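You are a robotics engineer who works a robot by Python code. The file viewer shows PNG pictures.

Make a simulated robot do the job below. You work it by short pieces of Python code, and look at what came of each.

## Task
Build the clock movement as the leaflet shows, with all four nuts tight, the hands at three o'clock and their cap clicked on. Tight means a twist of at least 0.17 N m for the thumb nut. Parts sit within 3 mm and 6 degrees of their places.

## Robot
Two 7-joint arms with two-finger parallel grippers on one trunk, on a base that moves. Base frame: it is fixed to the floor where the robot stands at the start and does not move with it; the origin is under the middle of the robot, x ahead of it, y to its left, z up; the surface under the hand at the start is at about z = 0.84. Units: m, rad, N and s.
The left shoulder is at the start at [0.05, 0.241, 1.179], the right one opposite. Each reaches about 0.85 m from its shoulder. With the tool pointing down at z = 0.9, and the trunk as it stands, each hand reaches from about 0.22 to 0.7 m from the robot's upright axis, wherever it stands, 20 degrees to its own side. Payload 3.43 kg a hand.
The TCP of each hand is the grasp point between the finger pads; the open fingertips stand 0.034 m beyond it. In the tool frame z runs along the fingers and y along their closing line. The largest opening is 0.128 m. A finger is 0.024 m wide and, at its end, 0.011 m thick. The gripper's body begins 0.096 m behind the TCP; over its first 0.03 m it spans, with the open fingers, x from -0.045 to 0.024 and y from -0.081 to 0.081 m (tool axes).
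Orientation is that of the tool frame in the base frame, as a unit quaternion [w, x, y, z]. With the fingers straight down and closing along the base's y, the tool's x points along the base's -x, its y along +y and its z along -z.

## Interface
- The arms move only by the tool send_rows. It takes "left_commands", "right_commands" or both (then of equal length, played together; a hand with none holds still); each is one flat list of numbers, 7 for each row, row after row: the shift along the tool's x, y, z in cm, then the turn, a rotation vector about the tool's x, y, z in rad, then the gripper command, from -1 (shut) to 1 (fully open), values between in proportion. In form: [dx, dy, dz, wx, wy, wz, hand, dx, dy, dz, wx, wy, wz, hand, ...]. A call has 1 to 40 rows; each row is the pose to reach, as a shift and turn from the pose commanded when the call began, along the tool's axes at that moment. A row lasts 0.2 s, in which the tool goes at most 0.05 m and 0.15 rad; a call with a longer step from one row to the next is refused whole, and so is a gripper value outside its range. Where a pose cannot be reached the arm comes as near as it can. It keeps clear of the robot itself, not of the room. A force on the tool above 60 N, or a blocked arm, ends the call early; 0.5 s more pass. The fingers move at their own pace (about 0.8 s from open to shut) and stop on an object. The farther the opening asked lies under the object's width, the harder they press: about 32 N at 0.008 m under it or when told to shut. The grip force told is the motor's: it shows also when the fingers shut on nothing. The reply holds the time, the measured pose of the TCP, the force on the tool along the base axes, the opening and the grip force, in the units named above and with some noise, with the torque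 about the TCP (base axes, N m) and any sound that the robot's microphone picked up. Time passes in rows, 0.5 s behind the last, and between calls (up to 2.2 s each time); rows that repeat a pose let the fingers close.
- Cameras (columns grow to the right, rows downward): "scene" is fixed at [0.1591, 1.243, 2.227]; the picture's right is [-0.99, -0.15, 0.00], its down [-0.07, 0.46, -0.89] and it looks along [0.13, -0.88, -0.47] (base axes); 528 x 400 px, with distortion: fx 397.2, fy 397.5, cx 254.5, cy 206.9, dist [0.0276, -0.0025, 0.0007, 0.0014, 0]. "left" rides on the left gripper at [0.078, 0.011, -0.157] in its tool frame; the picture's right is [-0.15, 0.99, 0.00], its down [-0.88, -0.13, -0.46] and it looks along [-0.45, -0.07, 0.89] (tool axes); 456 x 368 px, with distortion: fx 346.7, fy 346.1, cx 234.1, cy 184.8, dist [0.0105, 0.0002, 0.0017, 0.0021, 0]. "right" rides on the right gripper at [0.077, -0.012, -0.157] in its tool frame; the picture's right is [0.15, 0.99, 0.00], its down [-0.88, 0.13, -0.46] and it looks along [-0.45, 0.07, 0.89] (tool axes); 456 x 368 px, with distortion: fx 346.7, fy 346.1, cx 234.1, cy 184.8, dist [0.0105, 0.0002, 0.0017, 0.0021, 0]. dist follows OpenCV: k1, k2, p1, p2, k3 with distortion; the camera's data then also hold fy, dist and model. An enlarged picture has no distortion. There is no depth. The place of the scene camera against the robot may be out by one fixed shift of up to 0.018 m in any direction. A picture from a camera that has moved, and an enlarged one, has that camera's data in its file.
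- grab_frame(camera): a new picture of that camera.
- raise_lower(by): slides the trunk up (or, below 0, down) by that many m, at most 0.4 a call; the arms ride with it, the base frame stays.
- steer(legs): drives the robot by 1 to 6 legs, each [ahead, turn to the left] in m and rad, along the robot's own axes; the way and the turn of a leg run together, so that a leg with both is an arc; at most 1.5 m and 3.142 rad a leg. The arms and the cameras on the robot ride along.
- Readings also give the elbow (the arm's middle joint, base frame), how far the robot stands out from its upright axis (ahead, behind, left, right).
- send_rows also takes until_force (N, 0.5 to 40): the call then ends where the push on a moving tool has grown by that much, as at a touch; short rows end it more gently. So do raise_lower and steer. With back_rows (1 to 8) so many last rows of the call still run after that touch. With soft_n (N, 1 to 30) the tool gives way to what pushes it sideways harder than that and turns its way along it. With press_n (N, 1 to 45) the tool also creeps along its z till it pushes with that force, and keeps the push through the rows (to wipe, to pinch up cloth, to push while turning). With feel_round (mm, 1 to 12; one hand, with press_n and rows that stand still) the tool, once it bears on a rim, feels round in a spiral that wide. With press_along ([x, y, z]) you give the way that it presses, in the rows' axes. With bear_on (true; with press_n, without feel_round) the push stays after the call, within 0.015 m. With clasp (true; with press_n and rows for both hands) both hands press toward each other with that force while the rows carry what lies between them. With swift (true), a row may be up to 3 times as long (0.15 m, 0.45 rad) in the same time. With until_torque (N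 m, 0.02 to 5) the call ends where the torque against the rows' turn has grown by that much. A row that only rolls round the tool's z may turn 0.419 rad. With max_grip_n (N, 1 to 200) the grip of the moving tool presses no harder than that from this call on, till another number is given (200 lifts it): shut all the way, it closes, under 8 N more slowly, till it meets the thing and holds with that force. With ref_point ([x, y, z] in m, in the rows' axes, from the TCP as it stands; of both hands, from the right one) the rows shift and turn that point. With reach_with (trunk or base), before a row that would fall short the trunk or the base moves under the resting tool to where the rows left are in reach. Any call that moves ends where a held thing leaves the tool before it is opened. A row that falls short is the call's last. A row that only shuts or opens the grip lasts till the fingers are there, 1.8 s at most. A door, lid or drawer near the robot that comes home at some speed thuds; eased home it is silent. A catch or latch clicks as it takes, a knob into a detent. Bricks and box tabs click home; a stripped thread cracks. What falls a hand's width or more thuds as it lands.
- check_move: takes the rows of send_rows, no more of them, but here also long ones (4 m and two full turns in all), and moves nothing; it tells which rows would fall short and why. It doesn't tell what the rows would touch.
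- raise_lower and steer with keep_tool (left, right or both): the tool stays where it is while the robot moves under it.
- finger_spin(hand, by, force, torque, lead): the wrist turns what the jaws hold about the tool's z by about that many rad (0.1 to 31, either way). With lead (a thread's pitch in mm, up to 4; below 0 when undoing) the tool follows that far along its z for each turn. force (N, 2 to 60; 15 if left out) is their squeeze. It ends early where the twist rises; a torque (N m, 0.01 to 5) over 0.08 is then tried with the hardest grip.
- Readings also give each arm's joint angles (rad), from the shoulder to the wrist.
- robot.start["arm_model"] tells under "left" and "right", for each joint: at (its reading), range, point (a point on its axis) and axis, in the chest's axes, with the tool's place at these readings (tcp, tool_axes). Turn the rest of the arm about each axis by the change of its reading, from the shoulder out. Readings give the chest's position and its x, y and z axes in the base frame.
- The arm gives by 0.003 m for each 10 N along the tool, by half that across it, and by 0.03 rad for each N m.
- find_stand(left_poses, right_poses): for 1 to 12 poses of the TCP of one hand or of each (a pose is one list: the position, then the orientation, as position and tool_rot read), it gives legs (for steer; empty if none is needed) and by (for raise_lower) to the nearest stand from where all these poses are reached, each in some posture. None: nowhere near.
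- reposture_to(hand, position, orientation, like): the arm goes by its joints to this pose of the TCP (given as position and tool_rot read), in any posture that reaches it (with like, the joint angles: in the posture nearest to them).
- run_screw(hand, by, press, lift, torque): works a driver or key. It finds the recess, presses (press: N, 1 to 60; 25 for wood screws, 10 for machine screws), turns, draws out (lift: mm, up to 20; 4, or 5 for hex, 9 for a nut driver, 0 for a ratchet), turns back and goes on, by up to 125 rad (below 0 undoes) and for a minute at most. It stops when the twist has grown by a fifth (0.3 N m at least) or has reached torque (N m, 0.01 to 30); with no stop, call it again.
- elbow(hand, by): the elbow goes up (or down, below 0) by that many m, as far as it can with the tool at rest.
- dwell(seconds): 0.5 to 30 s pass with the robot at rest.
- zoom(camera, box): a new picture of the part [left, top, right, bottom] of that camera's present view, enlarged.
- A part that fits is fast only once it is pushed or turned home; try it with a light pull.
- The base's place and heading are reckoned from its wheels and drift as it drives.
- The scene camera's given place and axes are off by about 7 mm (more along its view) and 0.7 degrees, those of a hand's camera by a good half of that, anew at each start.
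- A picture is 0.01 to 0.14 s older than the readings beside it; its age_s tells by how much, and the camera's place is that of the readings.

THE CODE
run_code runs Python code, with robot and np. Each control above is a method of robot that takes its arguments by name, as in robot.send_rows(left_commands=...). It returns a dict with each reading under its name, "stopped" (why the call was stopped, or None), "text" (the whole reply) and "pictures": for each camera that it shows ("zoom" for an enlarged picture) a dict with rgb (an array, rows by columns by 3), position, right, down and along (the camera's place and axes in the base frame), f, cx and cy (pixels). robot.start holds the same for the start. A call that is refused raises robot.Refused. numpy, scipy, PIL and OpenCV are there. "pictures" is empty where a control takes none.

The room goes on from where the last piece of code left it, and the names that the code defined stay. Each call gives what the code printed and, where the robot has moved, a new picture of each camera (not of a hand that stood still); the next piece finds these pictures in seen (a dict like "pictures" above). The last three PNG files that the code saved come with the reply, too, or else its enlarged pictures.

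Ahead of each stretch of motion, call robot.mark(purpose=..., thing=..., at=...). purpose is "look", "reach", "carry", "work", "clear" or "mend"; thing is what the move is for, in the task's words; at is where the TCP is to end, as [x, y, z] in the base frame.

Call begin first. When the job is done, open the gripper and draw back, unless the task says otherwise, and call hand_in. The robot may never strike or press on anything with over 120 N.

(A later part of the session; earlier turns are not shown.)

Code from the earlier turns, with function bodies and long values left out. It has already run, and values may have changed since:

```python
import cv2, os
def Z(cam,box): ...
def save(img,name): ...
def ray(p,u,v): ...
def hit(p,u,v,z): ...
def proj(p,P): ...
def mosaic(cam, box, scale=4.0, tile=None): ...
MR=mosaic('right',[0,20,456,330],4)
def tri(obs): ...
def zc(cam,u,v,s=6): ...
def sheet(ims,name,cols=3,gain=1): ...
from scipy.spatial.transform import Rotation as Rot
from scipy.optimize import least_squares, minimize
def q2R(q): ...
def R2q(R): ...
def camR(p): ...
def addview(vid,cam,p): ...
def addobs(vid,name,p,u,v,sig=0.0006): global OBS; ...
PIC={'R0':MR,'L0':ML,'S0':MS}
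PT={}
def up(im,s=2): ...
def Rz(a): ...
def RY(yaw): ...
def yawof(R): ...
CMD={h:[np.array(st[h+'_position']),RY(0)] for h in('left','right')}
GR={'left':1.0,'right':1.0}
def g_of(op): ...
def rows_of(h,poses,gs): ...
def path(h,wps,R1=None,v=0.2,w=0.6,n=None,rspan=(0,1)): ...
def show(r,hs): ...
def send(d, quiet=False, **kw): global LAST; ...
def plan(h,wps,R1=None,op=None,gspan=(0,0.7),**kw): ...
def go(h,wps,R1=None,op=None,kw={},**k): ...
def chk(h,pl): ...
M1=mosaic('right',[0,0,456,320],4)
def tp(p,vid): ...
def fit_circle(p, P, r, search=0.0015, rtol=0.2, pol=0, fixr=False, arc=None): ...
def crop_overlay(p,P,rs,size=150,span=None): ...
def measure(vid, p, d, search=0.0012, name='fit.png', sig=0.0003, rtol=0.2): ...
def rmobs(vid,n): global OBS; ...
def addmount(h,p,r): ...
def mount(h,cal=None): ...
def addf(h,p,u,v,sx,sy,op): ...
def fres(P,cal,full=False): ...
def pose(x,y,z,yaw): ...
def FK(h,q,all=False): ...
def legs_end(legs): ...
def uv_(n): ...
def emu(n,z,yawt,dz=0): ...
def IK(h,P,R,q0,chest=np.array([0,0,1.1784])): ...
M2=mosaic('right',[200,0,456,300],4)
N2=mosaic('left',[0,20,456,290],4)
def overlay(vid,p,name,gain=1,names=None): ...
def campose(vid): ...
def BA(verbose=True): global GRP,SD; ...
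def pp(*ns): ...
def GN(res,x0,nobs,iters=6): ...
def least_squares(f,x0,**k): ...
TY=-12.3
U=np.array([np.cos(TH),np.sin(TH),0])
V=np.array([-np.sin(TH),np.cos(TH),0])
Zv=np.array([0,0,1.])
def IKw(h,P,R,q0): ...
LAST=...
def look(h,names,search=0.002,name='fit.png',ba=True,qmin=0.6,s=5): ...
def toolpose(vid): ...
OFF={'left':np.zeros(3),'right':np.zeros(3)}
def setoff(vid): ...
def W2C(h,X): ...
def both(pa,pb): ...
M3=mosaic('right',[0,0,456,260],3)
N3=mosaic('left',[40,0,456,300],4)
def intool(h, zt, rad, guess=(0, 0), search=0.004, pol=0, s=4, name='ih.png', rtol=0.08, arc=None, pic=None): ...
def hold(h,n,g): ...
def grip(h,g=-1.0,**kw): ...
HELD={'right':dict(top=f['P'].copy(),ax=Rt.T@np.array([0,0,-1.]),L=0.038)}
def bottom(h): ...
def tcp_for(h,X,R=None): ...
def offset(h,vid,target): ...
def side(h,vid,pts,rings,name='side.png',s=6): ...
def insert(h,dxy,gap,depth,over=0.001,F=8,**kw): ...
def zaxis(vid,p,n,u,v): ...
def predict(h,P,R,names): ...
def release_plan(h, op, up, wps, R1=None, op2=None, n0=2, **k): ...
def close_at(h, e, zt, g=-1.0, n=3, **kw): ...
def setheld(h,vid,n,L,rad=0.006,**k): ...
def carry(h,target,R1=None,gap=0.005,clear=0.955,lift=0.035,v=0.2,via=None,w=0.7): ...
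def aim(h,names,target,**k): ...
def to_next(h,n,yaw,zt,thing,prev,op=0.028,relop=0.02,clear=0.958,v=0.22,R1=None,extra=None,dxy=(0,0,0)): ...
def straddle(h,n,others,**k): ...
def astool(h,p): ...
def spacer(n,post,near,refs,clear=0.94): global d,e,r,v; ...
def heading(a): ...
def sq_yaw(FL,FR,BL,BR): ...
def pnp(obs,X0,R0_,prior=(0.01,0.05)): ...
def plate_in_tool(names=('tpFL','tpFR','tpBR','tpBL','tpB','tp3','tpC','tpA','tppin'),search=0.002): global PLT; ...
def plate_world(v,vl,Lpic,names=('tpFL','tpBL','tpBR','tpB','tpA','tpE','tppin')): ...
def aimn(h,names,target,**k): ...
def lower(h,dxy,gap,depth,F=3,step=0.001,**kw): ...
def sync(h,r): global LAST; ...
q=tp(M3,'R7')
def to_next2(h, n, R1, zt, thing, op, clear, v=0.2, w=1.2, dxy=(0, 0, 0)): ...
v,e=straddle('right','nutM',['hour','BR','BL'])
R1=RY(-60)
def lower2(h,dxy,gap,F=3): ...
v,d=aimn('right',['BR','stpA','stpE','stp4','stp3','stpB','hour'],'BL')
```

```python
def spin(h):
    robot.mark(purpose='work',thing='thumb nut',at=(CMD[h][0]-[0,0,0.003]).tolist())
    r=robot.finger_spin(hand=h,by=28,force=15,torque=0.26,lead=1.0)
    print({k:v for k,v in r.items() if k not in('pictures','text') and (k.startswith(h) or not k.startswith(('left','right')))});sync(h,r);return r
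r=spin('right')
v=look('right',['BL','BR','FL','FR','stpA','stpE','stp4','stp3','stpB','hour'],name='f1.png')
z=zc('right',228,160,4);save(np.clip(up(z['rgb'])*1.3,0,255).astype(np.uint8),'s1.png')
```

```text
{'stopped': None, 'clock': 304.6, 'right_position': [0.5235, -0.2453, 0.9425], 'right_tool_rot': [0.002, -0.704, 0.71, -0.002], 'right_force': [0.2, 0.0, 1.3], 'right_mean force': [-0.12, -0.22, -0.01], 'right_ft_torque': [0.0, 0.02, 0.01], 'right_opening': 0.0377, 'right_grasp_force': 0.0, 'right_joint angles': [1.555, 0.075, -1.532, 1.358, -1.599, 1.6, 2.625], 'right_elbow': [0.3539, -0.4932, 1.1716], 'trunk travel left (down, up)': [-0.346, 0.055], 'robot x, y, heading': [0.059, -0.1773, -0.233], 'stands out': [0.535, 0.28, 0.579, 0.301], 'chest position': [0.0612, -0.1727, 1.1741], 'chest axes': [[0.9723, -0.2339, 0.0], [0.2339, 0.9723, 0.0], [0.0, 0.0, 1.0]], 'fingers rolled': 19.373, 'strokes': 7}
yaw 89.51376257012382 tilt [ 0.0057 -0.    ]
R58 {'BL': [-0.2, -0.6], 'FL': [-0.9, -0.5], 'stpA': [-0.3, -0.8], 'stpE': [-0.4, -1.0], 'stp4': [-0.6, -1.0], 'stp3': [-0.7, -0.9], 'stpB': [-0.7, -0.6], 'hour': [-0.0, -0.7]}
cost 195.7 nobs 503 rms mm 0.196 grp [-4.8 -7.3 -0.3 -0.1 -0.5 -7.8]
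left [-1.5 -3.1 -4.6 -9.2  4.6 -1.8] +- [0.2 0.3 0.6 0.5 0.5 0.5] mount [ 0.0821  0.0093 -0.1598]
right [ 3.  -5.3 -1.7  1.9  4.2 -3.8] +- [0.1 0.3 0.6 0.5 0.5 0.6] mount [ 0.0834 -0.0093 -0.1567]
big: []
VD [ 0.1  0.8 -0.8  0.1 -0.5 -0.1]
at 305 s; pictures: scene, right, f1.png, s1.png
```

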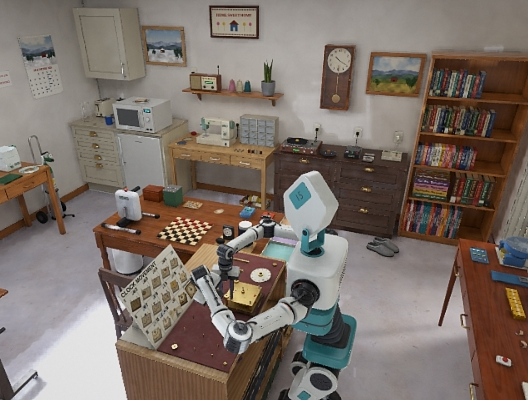

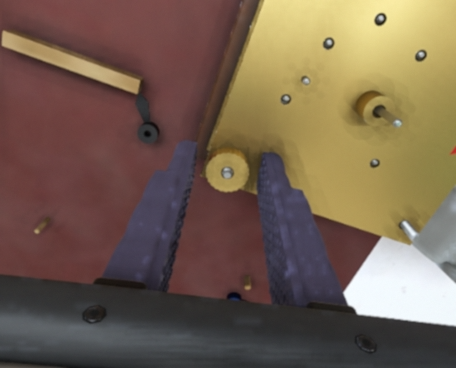

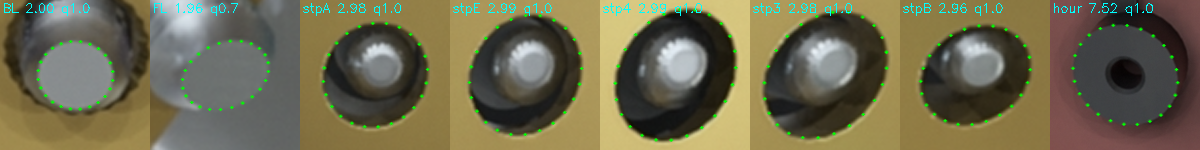

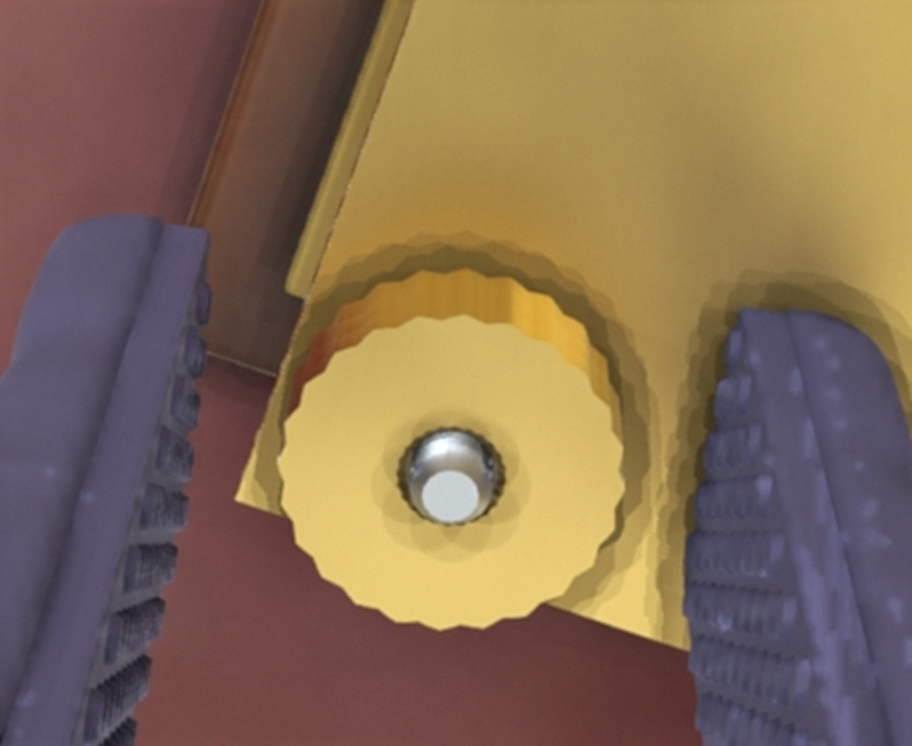

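```python
print(r['text'][-250:])
```

```text
346, 0.055]
robot x, y, heading: [0.059, -0.1773, -0.233]
stands out: [0.535, 0.28, 0.579, 0.301]
chest position: [0.0612, -0.1727, 1.1741]
chest axes: [[0.9723, -0.2339, 0.0], [0.2339, 0.9723, 0.0], [0.0, 0.0, 1.0]]
fingers rolled: 19.373
strokes: 7
at 305 s; pictures: none, as the robot has not moved
```

```python
def spin(h,by=28):
    robot.mark(purpose='work',thing='thumb nut',at=(CMD[h][0]-[0,0,0.003 if by>20 else 0]).tolist())
    r=robot.finger_spin(hand=h,by=by,force=15,torque=0.26,lead=1.0)
    print(r['clock'],r[h+'_position'],r[h+'_joint angles'],r[h+'_opening'],r['text'][r['text'].index('fingers rolled'):]);sync(h,r);return r
r=spin('right',6)
z=zc('right',228,160,4);save(np.clip(up(z['rgb'])*1.3,0,255).astype(np.uint8),'s1.png')
```

```text
338.5 [0.5236, -0.2452, 0.9423] [1.569, 0.072, -1.553, 1.346, -1.576, 1.59, -0.157] 0.0372 fingers rolled: 3.508
strokes: 4
stopped: the twist at the wrist rose to the torque asked for
yaw -111.3488377710496 tilt [-0.0005 -0.0028]
at 339 s; pictures: scene, right, s1.png
```

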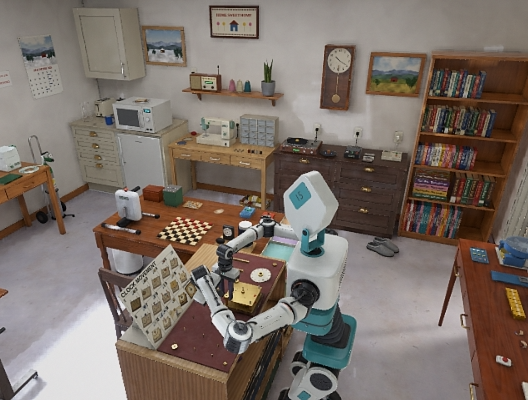

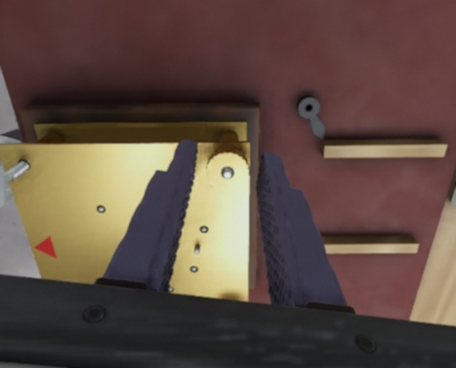

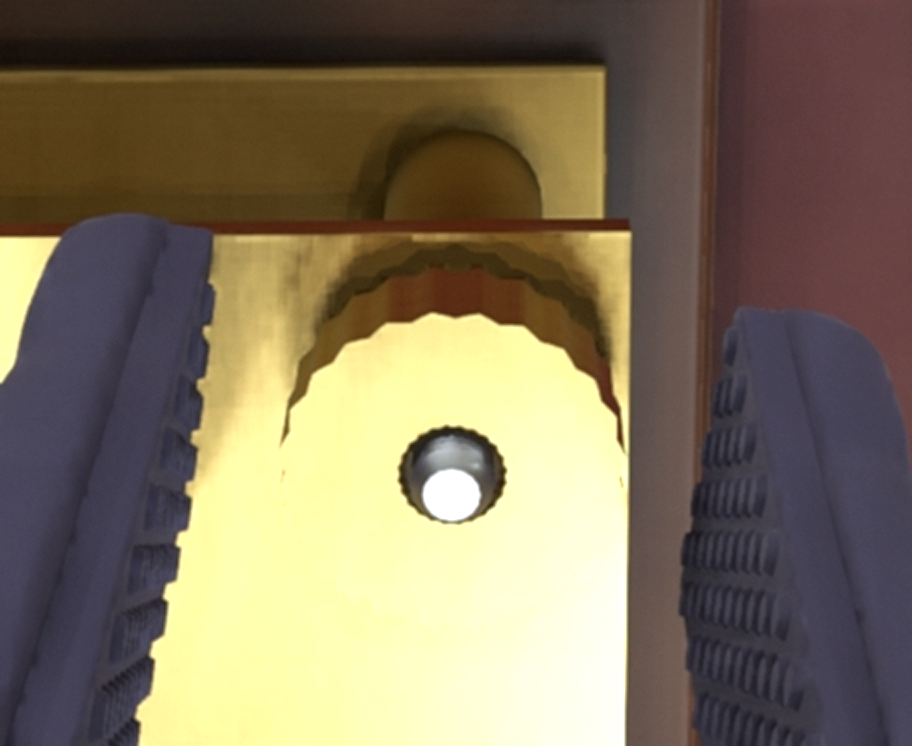

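```python
def protr(h,post,name=None):
    # height of the post tip above the nut's top, from one close picture
    vid=look(h,[post,'stpA','stpE','stp4','stp3','stpB','pC'],name=None,ba=False);q0=tp(PIC[vid],vid);u,v_=proj(q0,PT[post]);z=zc(h,u,v_,5);q=tp(z,vid)
    t=fit_circle(q,PT[post],0.002,search=0.003,rtol=0.08,pol=0);g=fit_circle(q,t['P']-[0,0,0.0034],0.0122,search=0.002,rtol=0.04);c=fit_circle(q,t['P']-[0,0,0.0034],0.0038,search=0.001,rtol=0.05,pol=-1)
    out=[]
    for f in(c,):
        d=f['P']-q['position'];s=((t['P']-q['position'])[:2]@d[:2])/(d[:2]@d[:2]);X=q['position']+s*d;out.append((round((t['P'][2]-X[2])*1e3,2),round(f['q'],2)))
    print(post,'tip above nut mm',out,round(t['q'],2))
    if name: save(np.hstack([crop_overlay(q,t['P'],[t['r']],size=300,span=0.006),crop_overlay(q,c['P'],[c['r']],size=300,span=0.006)]),name)
    return vid
v=protr('right','BL','s1.png')
r=to_next2('right','nutR2',RY(-25),0.025,'thumb nut',0.042,0.955,w=0.7,v=0.22)
v,e=straddle('right','nutR2',['dial'])
```

```text
R59 {'BL': [-1.0, -0.0], 'stpA': [-1.0, 0.3], 'stpE': [-1.0, 0.5], 'stp4': [-0.9, 0.6], 'stpB': [-0.6, 0.3]}
BL tip above nut mm [(np.float64(3.27), np.float64(0.99))] 1.0
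20 rows
right pos [0.3233, -0.6198, 0.8865] err mm [ 0.5 -0.7  2.2] rot err mrad [4. 7. 3.] F [-0.2, -1.0, 0.4] T [0.02, 0.02, 0.0] open 0.0413 grip 0.0 q [1.309, 1.412, -1.468, 2.084, -1.679, 1.459, -2.271]
{'clock': 343.0, "right joints allow a turn about the tool's z of": [5.236, -0.698], 'chest position': [0.0612, -0.1727, 1.1741]}
R60 {'nutR2': [-1.3, 0.2]}
cost 200.4 nobs 509 rms mm 0.195 grp [-4.8 -7.3 -0.3 -0.1 -0.5 -7.9]
left [-1.5 -3.1 -4.8 -9.2  4.5 -1.6] +- [0.2 0.3 0.6 0.5 0.5 0.5] mount [ 0.0822  0.0093 -0.1598]
right [ 3.1 -5.3 -1.9  1.8  4.2 -3.7] +- [0.1 0.3 0.6 0.5 0.5 0.5] mount [ 0.0835 -0.0093 -0.1568]
big: []
VD [ 0.8 -0.2  0.4 -0.1 -0.5  0. ]
part in tool mm [ 1.3  -0.58 25.76] seen
at 343 s; pictures: scene, right, s1.png, fit.png
```

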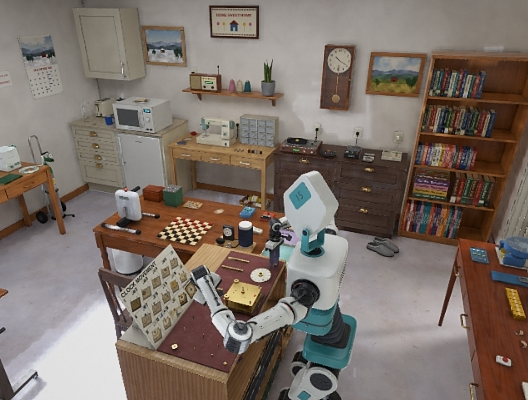

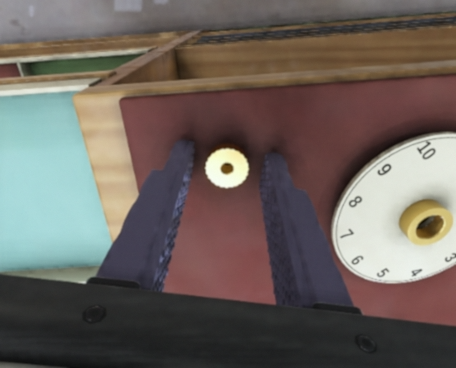

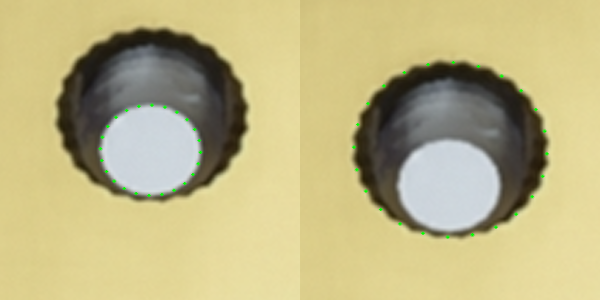

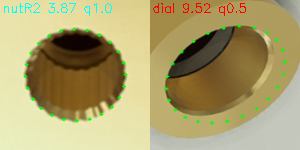

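```python
DM=mosaic('right',[320,120,456,295],5);DMv=v;save(DM['rgb'],'s2.png')
r=close_at('right',[e[0],e[1]*0.5,e[2]],0.025)
v2=look('right',['nutR2'],name=None,ba=False);rmobs(v2,'nutR2')
Pt,Rt=toolpose(v);f=intool('right',0.025,0.0038,pol=-1,name=None);HELD['right']=dict(top=f['P'].copy(),ax=np.array([0,0,1.]),L=0.0135,rad=0.0038)
robot.mark(purpose='carry',thing='thumb nut',at=tcp_for('right',PT['FR']).tolist())
r=carry('right',PT['FR'],clear=0.935,lift=0.03,v=0.2)
v,d=aimn('right',['pC','stpA','stpE','stp4','stp3','stpB','FL','BL'],'FR')
```

```text
right pos [0.3224, -0.6206, 0.8856] err mm [ 0.9 -1.8  2.1] rot err mrad [3. 5. 3.] F [-0.7, -0.7, 2.9] T [0.01, -0.01, -0.02] open 0.0232 grip 32.1 q [1.307, 1.417, -1.468, 2.089, -1.681, 1.456, -2.269]
{'clock': 344.2, "right joints allow a turn about the tool's z of": [5.236, -0.698], 'chest position': [0.0611, -0.1726, 1.1742]}
R61 {'nutR2': [-0.9, 0.6]}
in tool mm [ 0.42 -0.06 25.  ] r 3.855 q 0.99
right pos [0.3766, -0.3407, 0.9692] err mm [0.2 0.4 1.7] rot err mrad [5. 3. 1.] F [-0.1, -0.6, -0.5] T [0.02, -0.02, 0.0] open 0.0232 grip 32.1 q [1.566, 0.559, -1.463, 2.115, -1.518, 1.662, -1.384]
{'clock': 346.9, "right joints allow a turn about the tool's z of": [4.363, -1.571], 'chest position': [0.0621, -0.1727, 1.1751]}
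R62 {'pC': [-2.1, 0.3], 'stpA': [-2.3, 0.4], 'stpB': [-1.8, 0.2], 'FL': [-1.6, -0.1], 'BL': [-2.5, -0.0]}
cost 203.3 nobs 514 rms mm 0.194 grp [-4.9 -7.3 -0.3 -0.1 -0.5 -7.9]
left [-1.6 -3.1 -4.8 -9.3  4.5 -1.6] +- [0.2 0.3 0.6 0.5 0.5 0.5] mount [ 0.0822  0.0093 -0.1599]
right [ 3.  -5.3 -1.9  1.7  4.1 -3.7] +- [0.1 0.3 0.6 0.5 0.5 0.5] mount [ 0.0836 -0.0093 -0.1568]
big: []
VD [ 0.7 -0.4  1.1 -0.3 -1.1  0.1]
in tool mm [ 0.39 -0.09 25.  ] r 3.866 q 1.0
slip mm [-0.03 -0.03  0.  ]
target - part bottom mm [ 0.02  0.53 -8.06] tilt mrad [-1.6  2.4]
at 347 s; pictures: scene, right, s2.png, fit.png
```

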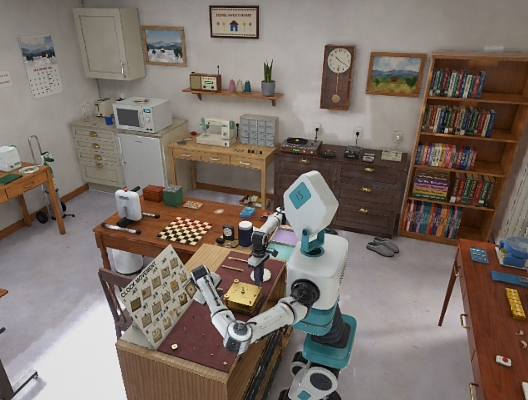

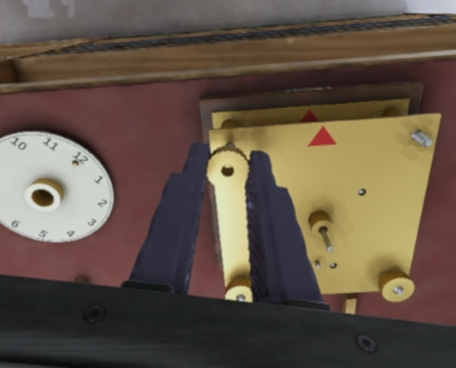

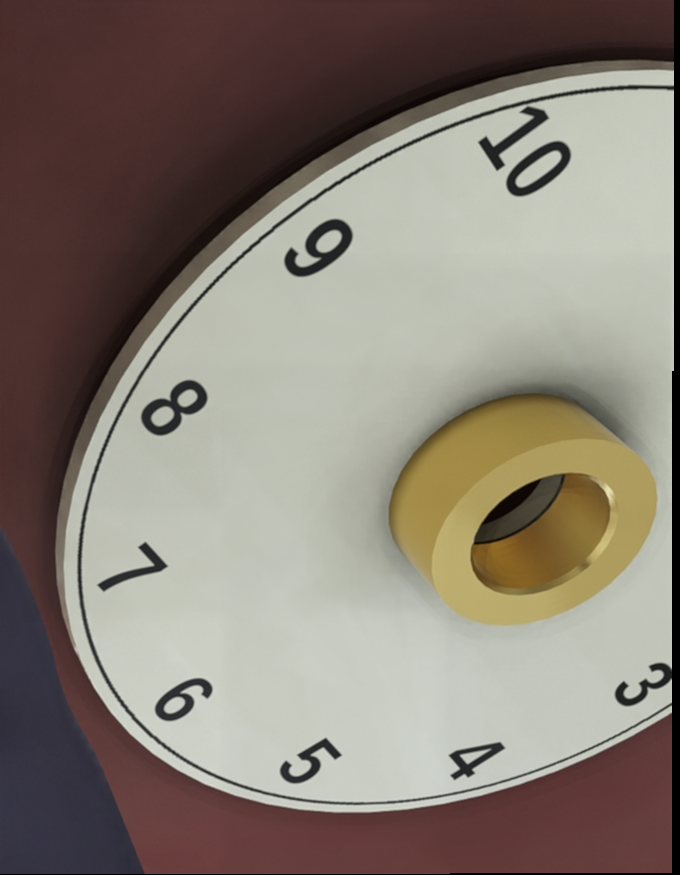

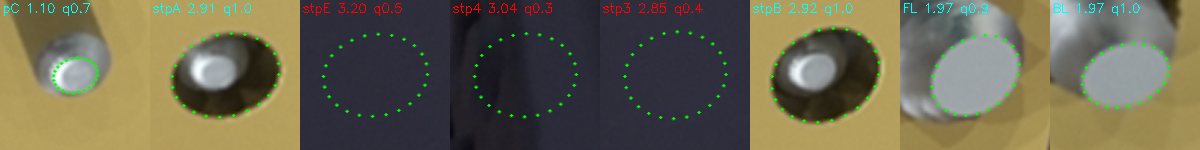

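```python
DM2=mosaic('right',[0,120,125,250],5);DM2v=v;save(DM2['rgb'],'s2.png')
r=lower2('right',d[:2],-d[2])
v,d=aimn('right',['pC','stpA','stpB','FL','BL'],'FR')
```

```text
right pos [0.377, -0.3398, 0.9491] err mm [0. 0. 0.] rot err mrad [2. 2. 3.] F [-0.3, 0.5, 0.0] T [0.05, -0.01, 0.01] open 0.0233 grip 31.8 q [1.527, 0.562, -1.492, 2.121, -1.571, 1.634, -1.388]
{'stopped': "stopped in row 11 (right hand): the force on the tool changed by as much as was asked; the commanded pose now lies on the row's line, as far along as the tool got", 'clock': 349.7, "right joints allow a turn about the tool's z of": [4.363, -1.571], 'chest position': [0.062, -0.1724, 1.1751], 'stopped in row 11 (right hand)': "the force on the tool changed by as much as was asked; the commanded pose now lies on the row's line, as far along as the tool got"}
went down mm 20.1 gap 8.1
R63 {'pC': [0.9, 0.3], 'stpA': [0.9, 0.2], 'stpB': [0.8, 0.3], 'FL': [0.8, 0.3], 'BL': [1.1, 0.2]}
cost 204.9 nobs 519 rms mm 0.193 grp [-4.9 -7.3 -0.3 -0.1 -0.5 -7.9]
left [-1.5 -3.1 -4.8 -9.3  4.5 -1.6] +- [0.2 0.3 0.6 0.5 0.5 0.5] mount [ 0.0822  0.0094 -0.1599]
right [ 3.  -5.3 -1.9  1.8  4.2 -3.7] +- [0.1 0.3 0.6 0.5 0.5 0.5] mount [ 0.0836 -0.0093 -0.1568]
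big: []
VD [-0.5 -0.3 -0.2  0.1  0.3  0.6]
in tool mm [ 0.45 -0.1  25.  ] r 3.843 q 1.0
slip mm [ 0.07 -0.01  0.  ]
target - part bottom mm [ 0.26 -0.05 13.66] tilt mrad [-0.2  3.8]
at 350 s; pictures: scene, right, s2.png, fit.png
```

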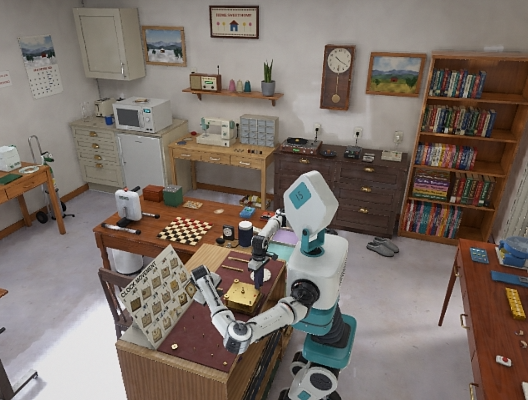

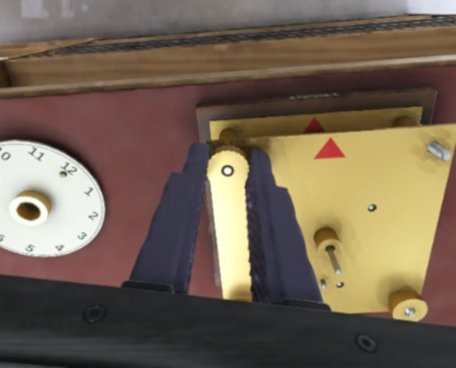

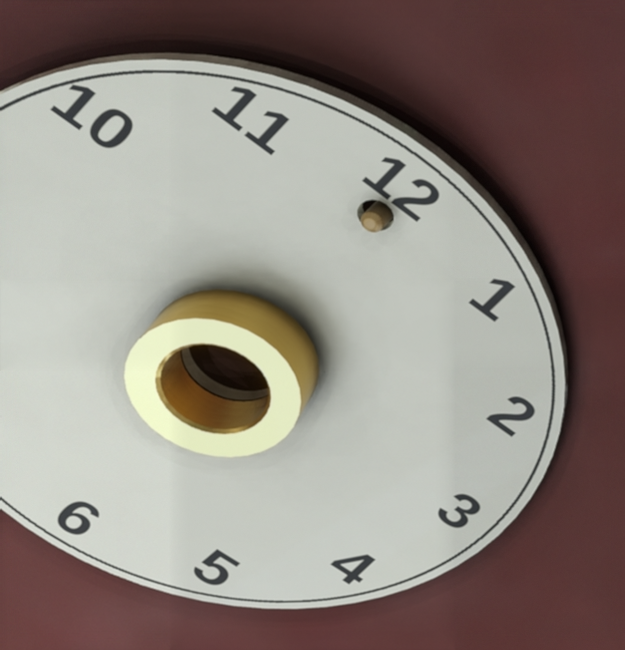

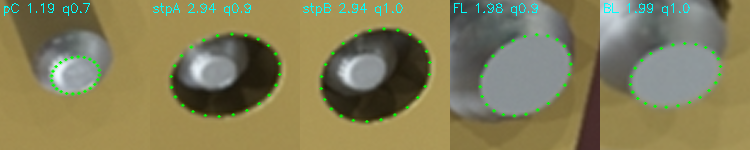

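```python
r=spin('right')
if 'twist' not in r['text']: print('no stop yet')
v=protr('right','FR','s1.png')
```

```text
424.7 [0.3758, -0.3406, 0.9449] [1.302, 0.525, -1.274, 2.129, -1.693, 1.826, 1.56] 0.037 fingers rolled: 19.111
strokes: 9
stopped: the twist at the wrist rose to the torque asked for
yaw 165.99103741819434 tilt [0.0062 0.0013]
R64 {'FR': [-1.1, -0.9], 'stp4': [-1.2, -0.8], 'stp3': [-1.2, -0.8], 'stpB': [-1.2, -0.9]}
FR tip above nut mm [(np.float64(3.28), np.float64(0.89))] 0.88
at 425 s; pictures: scene, right, s1.png
```

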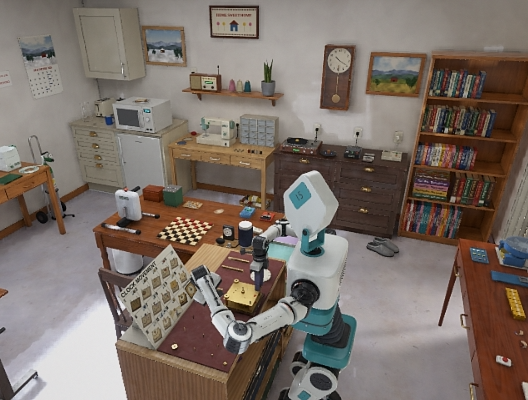

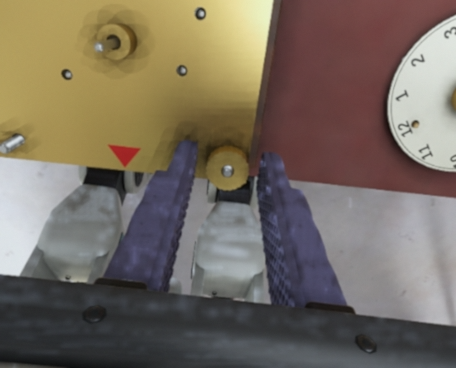

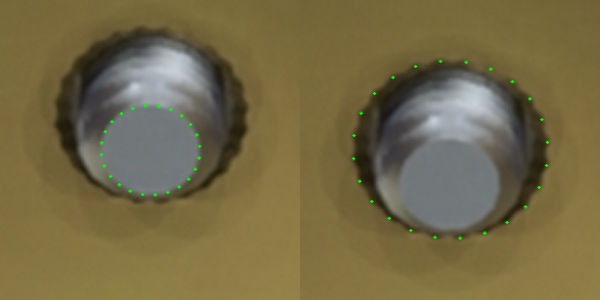

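```python
BA(False)
DV=[(MR,'R0'),(M1,'R1'),(M2,'R2'),(N2,'L2'),(DM,DMv),(DM2,DM2v)]
c0=PT['dial'].copy();g=np.arange(-0.056,0.056,0.0002);GX,GY=np.meshgrid(g,g);rr=np.hypot(GX,GY)
def rect(p,vid,z,ax,ay):
    q=tp(p,vid);uv=proj(q,np.stack([c0[0]+GX,c0[1]+GY,z+ax*GX+ay*GY],-1)).astype(np.float32)
    im=cv2.remap(p['rgb'].astype(np.float32).mean(-1),uv[...,0],uv[...,1],cv2.INTER_LINEAR,borderValue=np.nan);return im
def score(x,sg):
    ims=[]
    for p,vid in DV:
        im=rect(p,vid,*x);m=np.isfinite(im)&(rr>0.033)&(rr<0.050)&(np.nan_to_num(im)>8);a=np.where(m,np.nan_to_num(im),0).astype(np.float32);mm=m.astype(np.float32)
        b=cv2.GaussianBlur(a,(0,0),sg)/(cv2.GaussianBlur(mm,(0,0),sg)+1e-6)/(cv2.GaussianBlur(a,(0,0),25)/(cv2.GaussianBlur(mm,(0,0),25)+1e-6)+1e-6)-1
        ims.append(np.where(m,np.clip(b,-0.6,0.2),np.nan))
    S=np.array(ims);return np.nanmean((S-np.nanmean(S,0))**2)
import warnings;warnings.filterwarnings('ignore')
x=np.array([0.856,0,0])
for sg in(6,2):
    s=minimize(lambda y:score(y*[0.001,0.01,0.01],sg),x/[0.001,0.01,0.01],method='Nelder-Mead',options=dict(initial_simplex=x/[0.001,0.01,0.01]+np.r_[np.zeros((1,3)),np.eye(3)*1.5],xatol=0.05,fatol=1e-6));x=s.x*[0.001,0.01,0.01];print(x,s.fun)
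DPL=x.copy();pp('dial')
sheet([np.nan_to_num(rect(p,vid,*x))[::-1].T[::-1][...,None].repeat(3,-1).astype(np.uint8) for p,vid in DV],'s1.png',cols=3)
```

```text
[ 0.847  -0.2562  0.1177] 0.0023364622611552477
[ 0.8491 -0.2429  0.0205] 0.006497734691947699
dial [ 0.3904 -0.512   0.8665] [0.2 0.2 0.7]
at 425 s; pictures: s1.png
```

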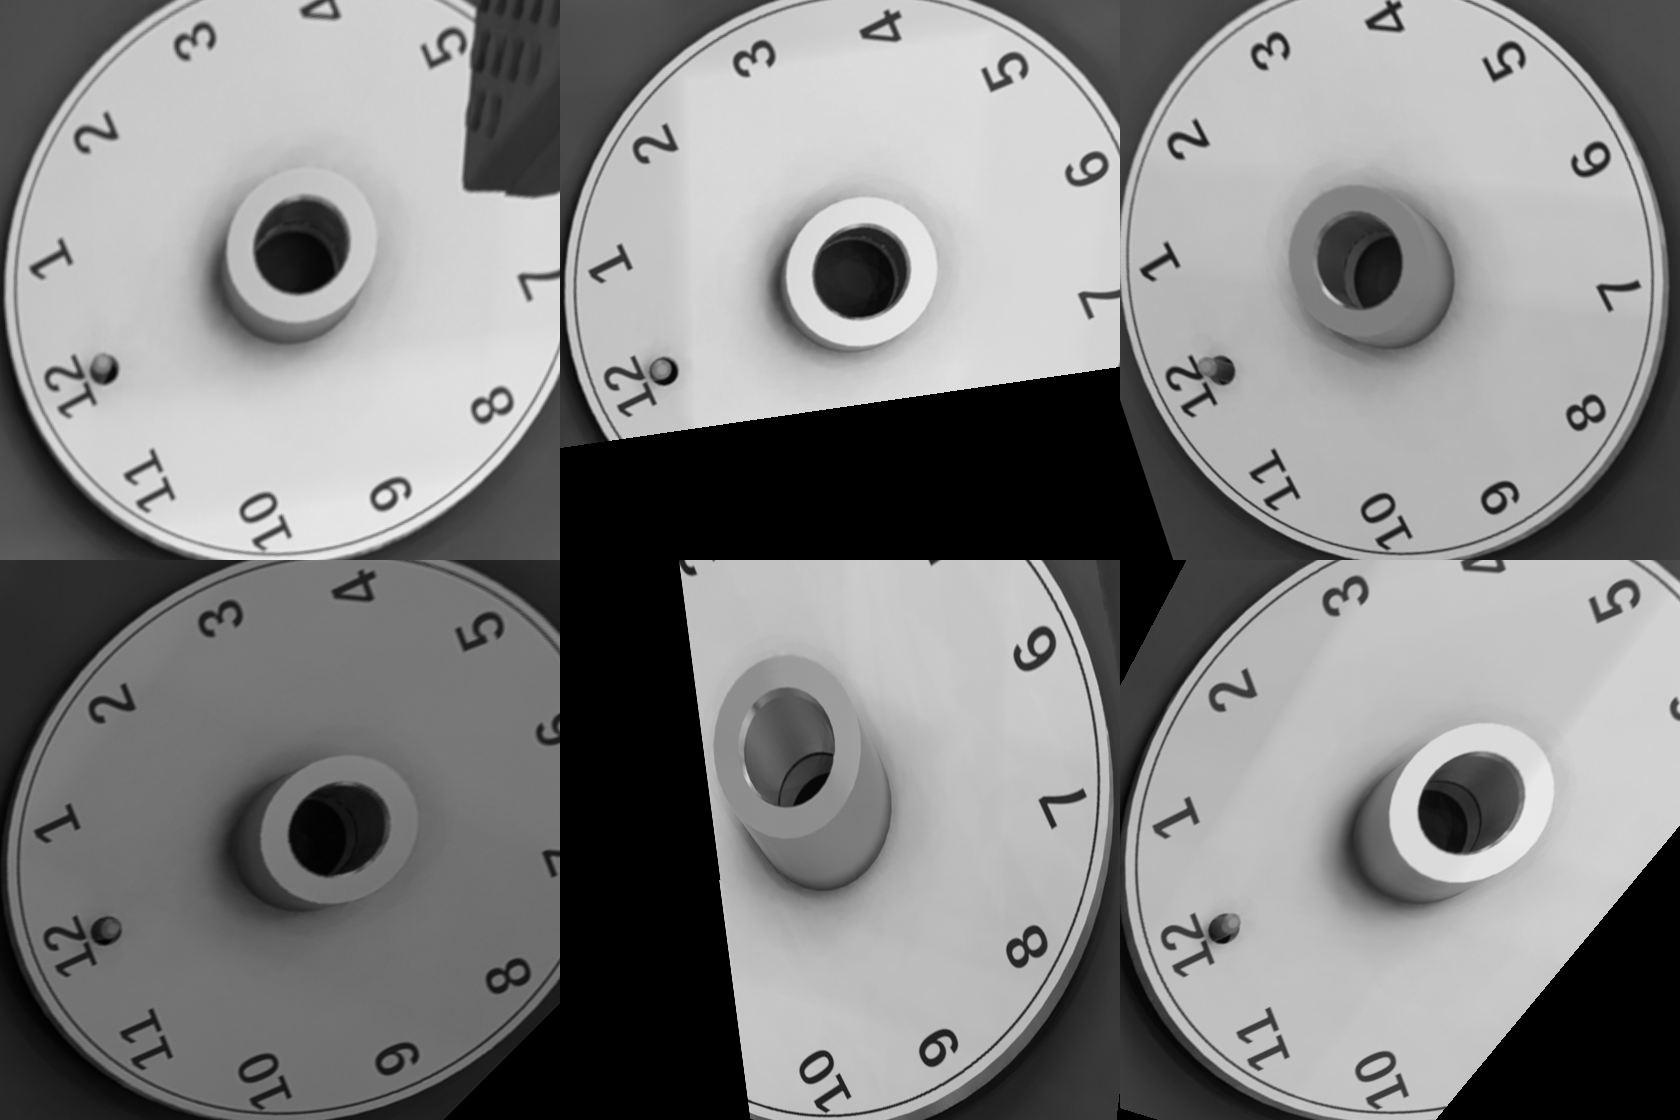

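```python
Q={k:tp(p,vid) for k,(p,vid) in zip(['MR','M1','M2','N2','DM','DM2'],DV)}
DF={'8':dict(MR=(447,329),M2=(628,194),N2=(40,410),DM=(174,407)),'0':dict(MR=(583,292),M2=(820,94),N2=(122,301),DM=(540,170),DM2=(112,131)),
'h':dict(MR=(678,382),M1=(708,59),M2=(924,205),N2=(267,343),DM2=(375,215)),'6':dict(M1=(366,182),M2=(594,391),N2=(128,537),DM=(184,699),DM2=(78,516)),'3':dict(MR=(626,535),M1=(632,308),M2=(819,447),N2=(335,520),DM2=(459,511))}
DP={}
for k,o in DF.items():
    X_,e_=tri([(Q[n],*uv) for n,uv in o.items()]);DP[k]=X_;print(k,X_,(e_*1e3).round(1))
A_=np.array([[1,*(p[:2]-c0[:2])] for p in DP.values()]);x=np.linalg.lstsq(A_,[p[2] for p in DP.values()],rcond=None)[0];print(x,(A_@x-[p[2] for p in DP.values()])*1e3)
sheet([np.nan_to_num(rect(p,vid,*x))[::-1].T[::-1][...,None].repeat(3,-1).astype(np.uint8) for p,vid in DV],'s1.png',cols=3)
for k in('M1','M2','N2','DM','DM2'):
    f=fit_circle(Q[k],PT['dial'],0.014,search=0.002,rtol=0.06,pol=0);print(k,f['P'],round(f['r']*1e3,2),f['q'])
```

```text
8 [ 0.3628 -0.5517  0.8631] [0.1 0.2 0.3 0.1]
0 [ 0.3448 -0.5078  0.8606] [0.7 0.2 0.5 0.3 0.9]
h [ 0.3721 -0.4768  0.8551] [0.2 0.2 0.1 0.2 0.4]
6 [ 0.4101 -0.5553  0.8592] [0.2 0.1 0.4 0.2 0.5]
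3 [ 0.432  -0.4924  0.8518] [0.1 0.3 0.1 0.1 0.3]
[ 0.857  -0.0846 -0.0928] [-0.0604 -0.0949  0.1638  0.1208 -0.1293]
M1 [ 0.3903 -0.512   0.8665] 14.05 0.8194444444444444
M2 [ 0.3891 -0.5136  0.8665] 15.13 0.4722222222222222
N2 [ 0.3904 -0.5117  0.8665] 14.0 0.5972222222222222
DM [ 0.3924 -0.5106  0.8665] 14.24 0.3888888888888889
DM2 [ 0.3907 -0.5102  0.8665] 13.24 0.4583333333333333
at 425 s; pictures: s1.png
```

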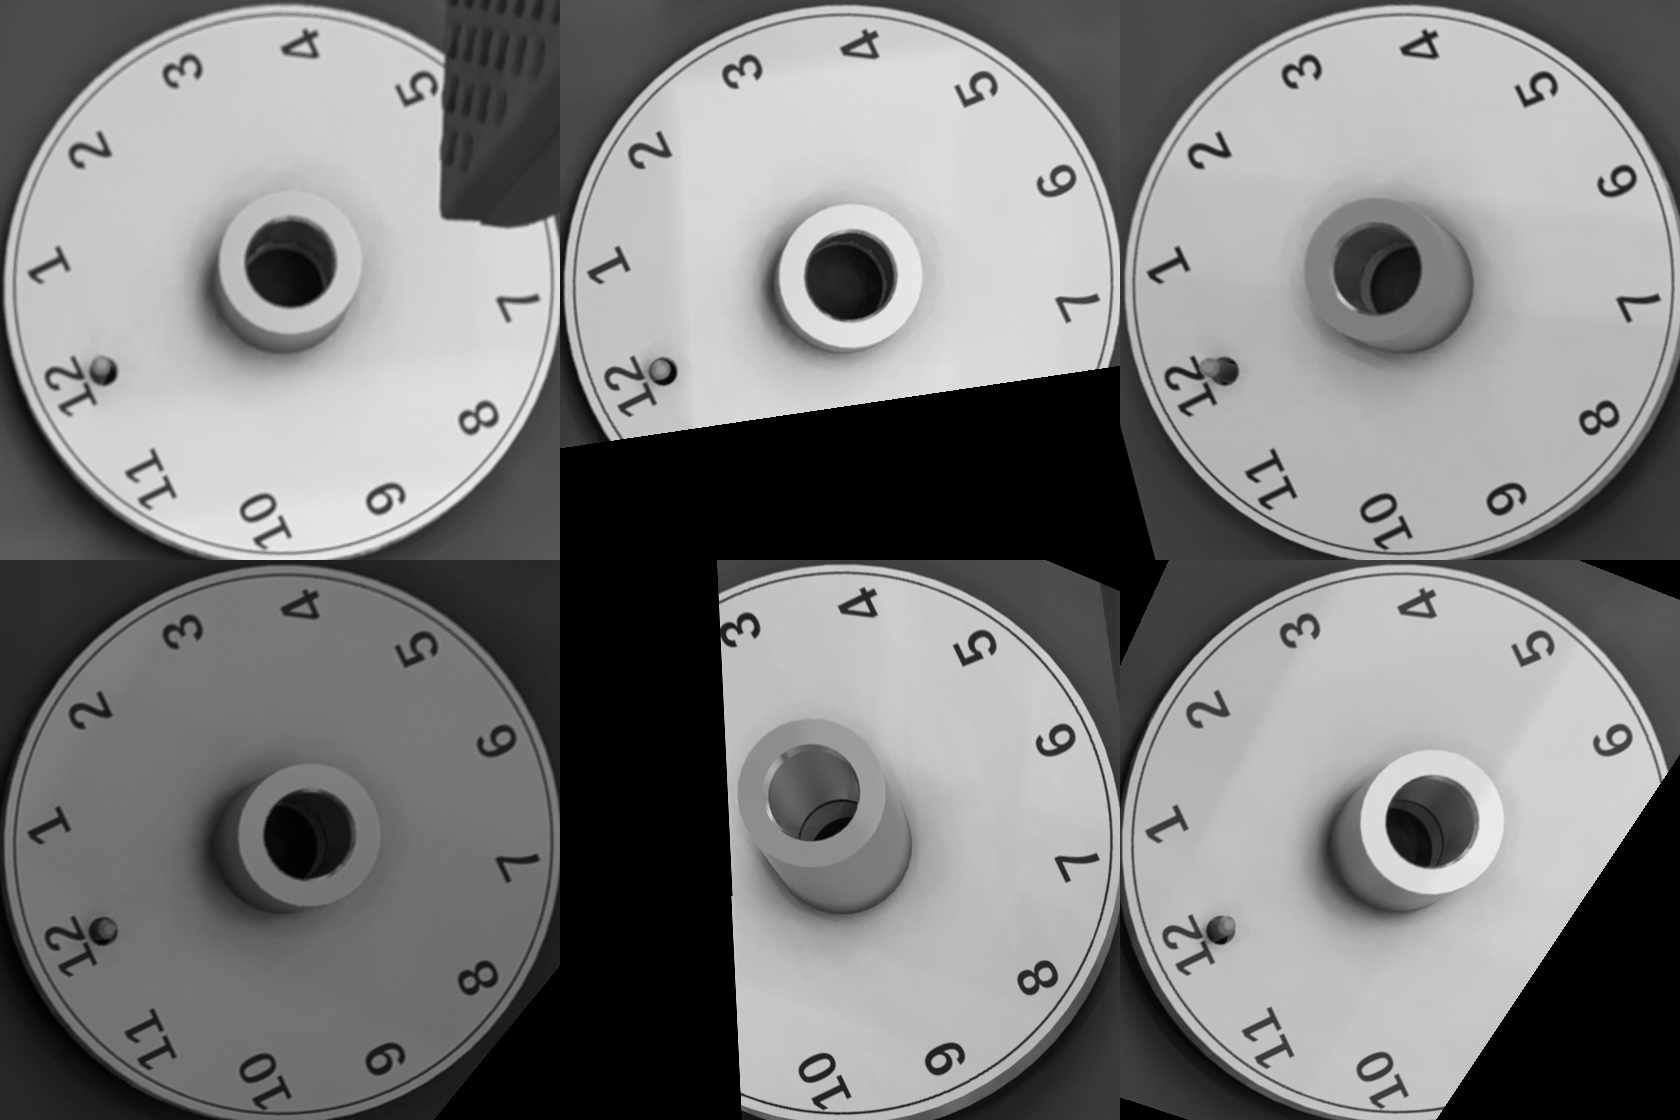

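```python
nD=np.array([-x[1],-x[2],1.]);nD/=np.linalg.norm(nD);DC=PT['dial']-0.0097*nD;DC[2]=x[0]+x[1]*(DC[0]-c0[0])+x[2]*(DC[1]-c0[1])
e12=DP['h']-DC;e12-=nD*(e12@nD);print(np.linalg.norm(e12),heading(e12));e12/=np.linalg.norm(e12)
RD=np.stack([e12,np.cross(nD,e12),nD],1)
ax=np.cross(Zv,nD);Rtilt=Rot.from_rotvec(ax/np.linalg.norm(ax)*np.arccos(nD[2])).as_matrix()
RG=Rtilt@RY(5);GD=PT['dial']+nD*0.026
print(IKw('right',GD,RG,[1.5,1.0,-1.6,2.0,-1.6,1.5,-2.4])[0].round(2))
def path2(h,wps,R1,yawturn,n,rspan=(0.15,1)):
    # like path, with the turn about the vertical given in degrees (may pass 180)
    poses,e=path(h,wps,None,n=n);Rc=CMD[h][1];rest=Rot.from_matrix(R1@(Rz(yawturn)@Rc).T).as_rotvec();er=np.clip((e-rspan[0])/(rspan[1]-rspan[0]),0,1)
    t=np.arange(1,n+1)/n;er=np.clip((t-rspan[0])/(rspan[1]-rspan[0]),0,1);a=0.2
    er=np.where(er<a,er*er/(2*a*(1-a)),np.where(er>1-a,1-(1-er)**2/(2*a*(1-a)),(er-a/2)/(1-a)))
    return [(p,Rot.from_rotvec(rest*k).as_matrix()@Rz(yawturn*k)@Rc) for (p,_),k in zip(poses,er)],e
p0=CMD['right'][0];turn=(5-yawof(CMD['right'][1]))%360;print(turn)
poses,e_=path2('right',[p0+[0,0,0.02],p0+[0,0,0.04],[0.385,-0.40,1.0],GD+nD*0.075,GD+nD*0.05],RG,turn,37,rspan=(0.12,1))
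pr=(poses,list(GR['right']+(g_of(0.046)-GR['right'])*e_))
OFF['left']=np.array([-0.0003,-0.0005,0.0]);G=W2C('left',PT['nutL']+[0,0,0.025])
pl=plan('left',[G+[-0.035,-0.012,0.11],G+[0,0,0.04],G],RY(TY),op=0.042,n=20,rspan=(0,0.7))
pl,pr=both(pl,pr)
try: chk('right',pr);chk('left',pl)
except robot.Refused as ex: print(ex)
print(max(np.linalg.norm(Rot.from_matrix(a[1].T@b[1]).as_rotvec()) for a,b in zip(pr[0],pr[0][1:])))
q=tp(N3,'L8');print('peg',hit(q,1570,538,0.862)-PT['nutL'],(hit(q,1545,522,0.847)-PT['nutL'])@np.array([U,V]).T)
```

```text
0.04022449818983816 115.75551430688627
[ 1.64  0.91 -1.82  1.98 -1.61  1.5  -2.39]
199.00896258180566
right hand would fall short: row 32, 33, 34, 35, 36, 37 (row 32: joint 3, 7 at its end (1 is at the shoulder); short by 0.002 m and 1.03 rad; another posture of the arm reaches the last pose; with reach_with the robot looks for a place from which the rows are in reach)
every row is in reach
0.1334267897480171
peg [ 0.0108 -0.0193  0.0018] [ 0.0146 -0.0168]
at 425 s; pictures: scene
```

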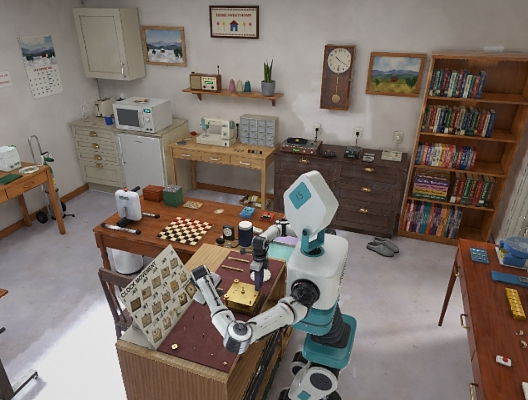

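```python
RG=Rtilt@RY(-64.2)
p0=CMD['right'][0];turn=(-64.2-yawof(CMD['right'][1]))%360;print(turn)
poses,e_=path2('right',[p0+[0,0,0.02],p0+[0,0,0.04],[0.385,-0.40,1.0],GD+nD*0.075,GD+nD*0.05],RG,turn,25,rspan=(0.12,1))
pr=(poses,list(GR['right']+(g_of(0.046)-GR['right'])*e_))
pl=plan('left',[G+[-0.035,-0.012,0.11],G+[0,0,0.04],G],RY(-60),op=0.042,n=18,rspan=(0,0.7))
pl,pr=both(pl,pr)
a=robot.check_move(right_commands=rows_of('right',*pr))['text'];b=robot.check_move(left_commands=rows_of('left',*pl))['text'];print(a,b)
assert 'every row' in a and 'every row' in b
robot.mark(purpose='reach',thing='thumb nut',at=G.tolist())
r=send({'left':pl,'right':pr})
v,e=straddle('left','nutL',[])
```

```text
129.80896258180564
every row is in reach every row is in reach
left pos [0.6979, 0.0438, 0.8855] err mm [-0.1 -0.6  0.3] rot err mrad [ 1. -3. -4.] F [1.0, 0.3, 0.1] T [-0.02, -0.01, -0.02] open 0.0421 grip 0.0 q [1.527, 0.784, -1.686, 1.147, 1.599, -1.422, -0.454]
right pos [0.398, -0.5039, 0.9432] err mm [1.2 1.1 1.3] rot err mrad [-3.  2.  1.] F [0.4, 0.3, -0.7] T [0.01, 0.0, -0.01] open 0.0454 grip 0.0 q [1.477, 0.897, -1.459, 1.976, -1.609, 1.756, -1.183]
{'clock': 430.3, "left joints allow a turn about the tool's z of": [2.443, -3.491], "right joints allow a turn about the tool's z of": [4.189, -1.745], 'chest position': [0.061, -0.1717, 1.177]}
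L65 {'nutL': [0.7, 0.7]}
cost 208.3 nobs 524 rms mm 0.192 grp [-4.9 -7.3 -0.3 -0.1 -0.5 -7.9]
left [-1.6 -3.1 -4.9 -9.2  4.5 -1.6] +- [0.2 0.3 0.6 0.5 0.5 0.5] mount [ 0.0823  0.0093 -0.16  ]
right [ 3.  -5.3 -2.1  1.8  4.2 -3.7] +- [0.1 0.3 0.6 0.5 0.5 0.5] mount [ 0.0836 -0.0094 -0.1569]
big: []
VD [-0.5 -0.5  0.1 -0.3  0.3 -0.2]
part in tool mm [ 0.4  -0.73 24.97] seen
at 430 s; pictures: scene, right, left, fit.png
```

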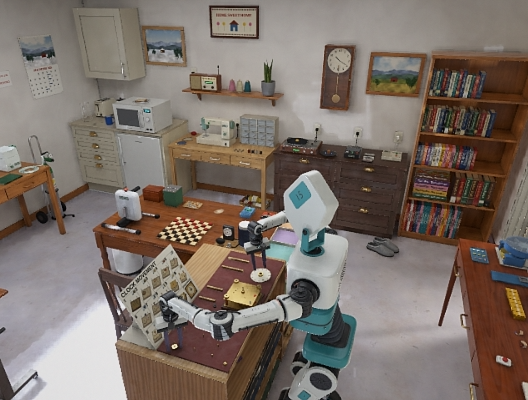

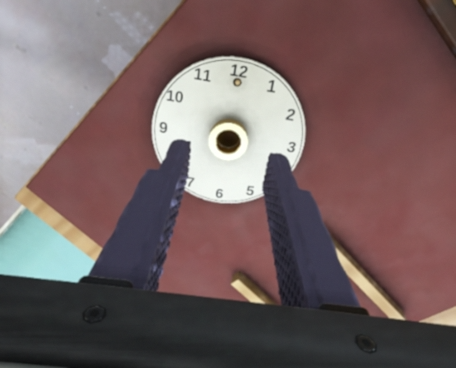

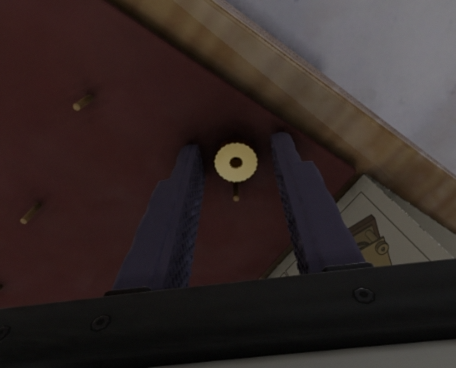

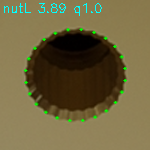

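```python
r=grip('left');f=setheld('left',v,'nutL',0.0135,rad=0.0038,pol=-1)
R1=RY(-20)
robot.mark(purpose='carry',thing='thumb nut',at=tcp_for('left',PT['FL'],R1).tolist())
r=carry('left',PT['FL'],R1,clear=0.935,lift=0.03,v=0.22)
v,d=aimn('left',['FR','BR','BL','pC','stpA','stpE','stp4','stp3','stpB','min'],'FL')
```

```text
left pos [0.6978, 0.0438, 0.8855] err mm [-0.2 -0.6  0.3] rot err mrad [ 1. -3. -4.] F [0.8, -0.1, 0.0] T [-0.03, 0.0, -0.03] open 0.0236 grip 32.1 q [1.527, 0.784, -1.686, 1.147, 1.599, -1.422, -0.454]
{'clock': 431.4, "left joints allow a turn about the tool's z of": [2.443, -3.491], 'chest position': [0.0609, -0.1718, 1.177]}
in tool mm [ 0.41 -0.12 24.97] r 3.897 q 0.99
left pos [0.4007, -0.2184, 0.9659] err mm [-1.7  1.1 -1.3] rot err mrad [ 3. -5. -7.] F [0.4, -0.1, -0.4] T [-0.04, 0.04, 0.02] open 0.0236 grip 31.8 q [1.763, 0.365, -1.656, 2.016, 1.724, -1.484, 1.52]
{'clock': 434.6, "left joints allow a turn about the tool's z of": [4.538, -2.269], 'chest position': [0.0609, -0.1723, 1.1714]}
L66 {'FR': [0.1, 1.1], 'stpA': [0.1, 1.1], 'stp4': [0.1, 1.1], 'stp3': [0.1, 1.2], 'min': [0.1, 0.9]}
cost 209.8 nobs 529 rms mm 0.191 grp [-4.9 -7.3 -0.3 -0.1 -0.5 -7.9]
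left [-1.6 -3.1 -4.9 -9.2  4.5 -1.6] +- [0.2 0.3 0.6 0.5 0.5 0.5] mount [ 0.0822  0.0093 -0.16  ]
right [ 3.  -5.3 -2.1  1.8  4.2 -3.6] +- [0.1 0.3 0.6 0.5 0.5 0.5] mount [ 0.0836 -0.0093 -0.1569]
big: []
VD [-0.1 -0.9  0.2 -0.2  0.2 -0.1]
in tool mm [ 0.35 -0.11 24.97] r 3.896 q 1.0
slip mm [-0.06  0.01  0.  ]
target - part bottom mm [ 1.6  -0.81 -4.67] tilt mrad [-1.1 -0.8]
at 435 s; pictures: scene, left, fit.png
```

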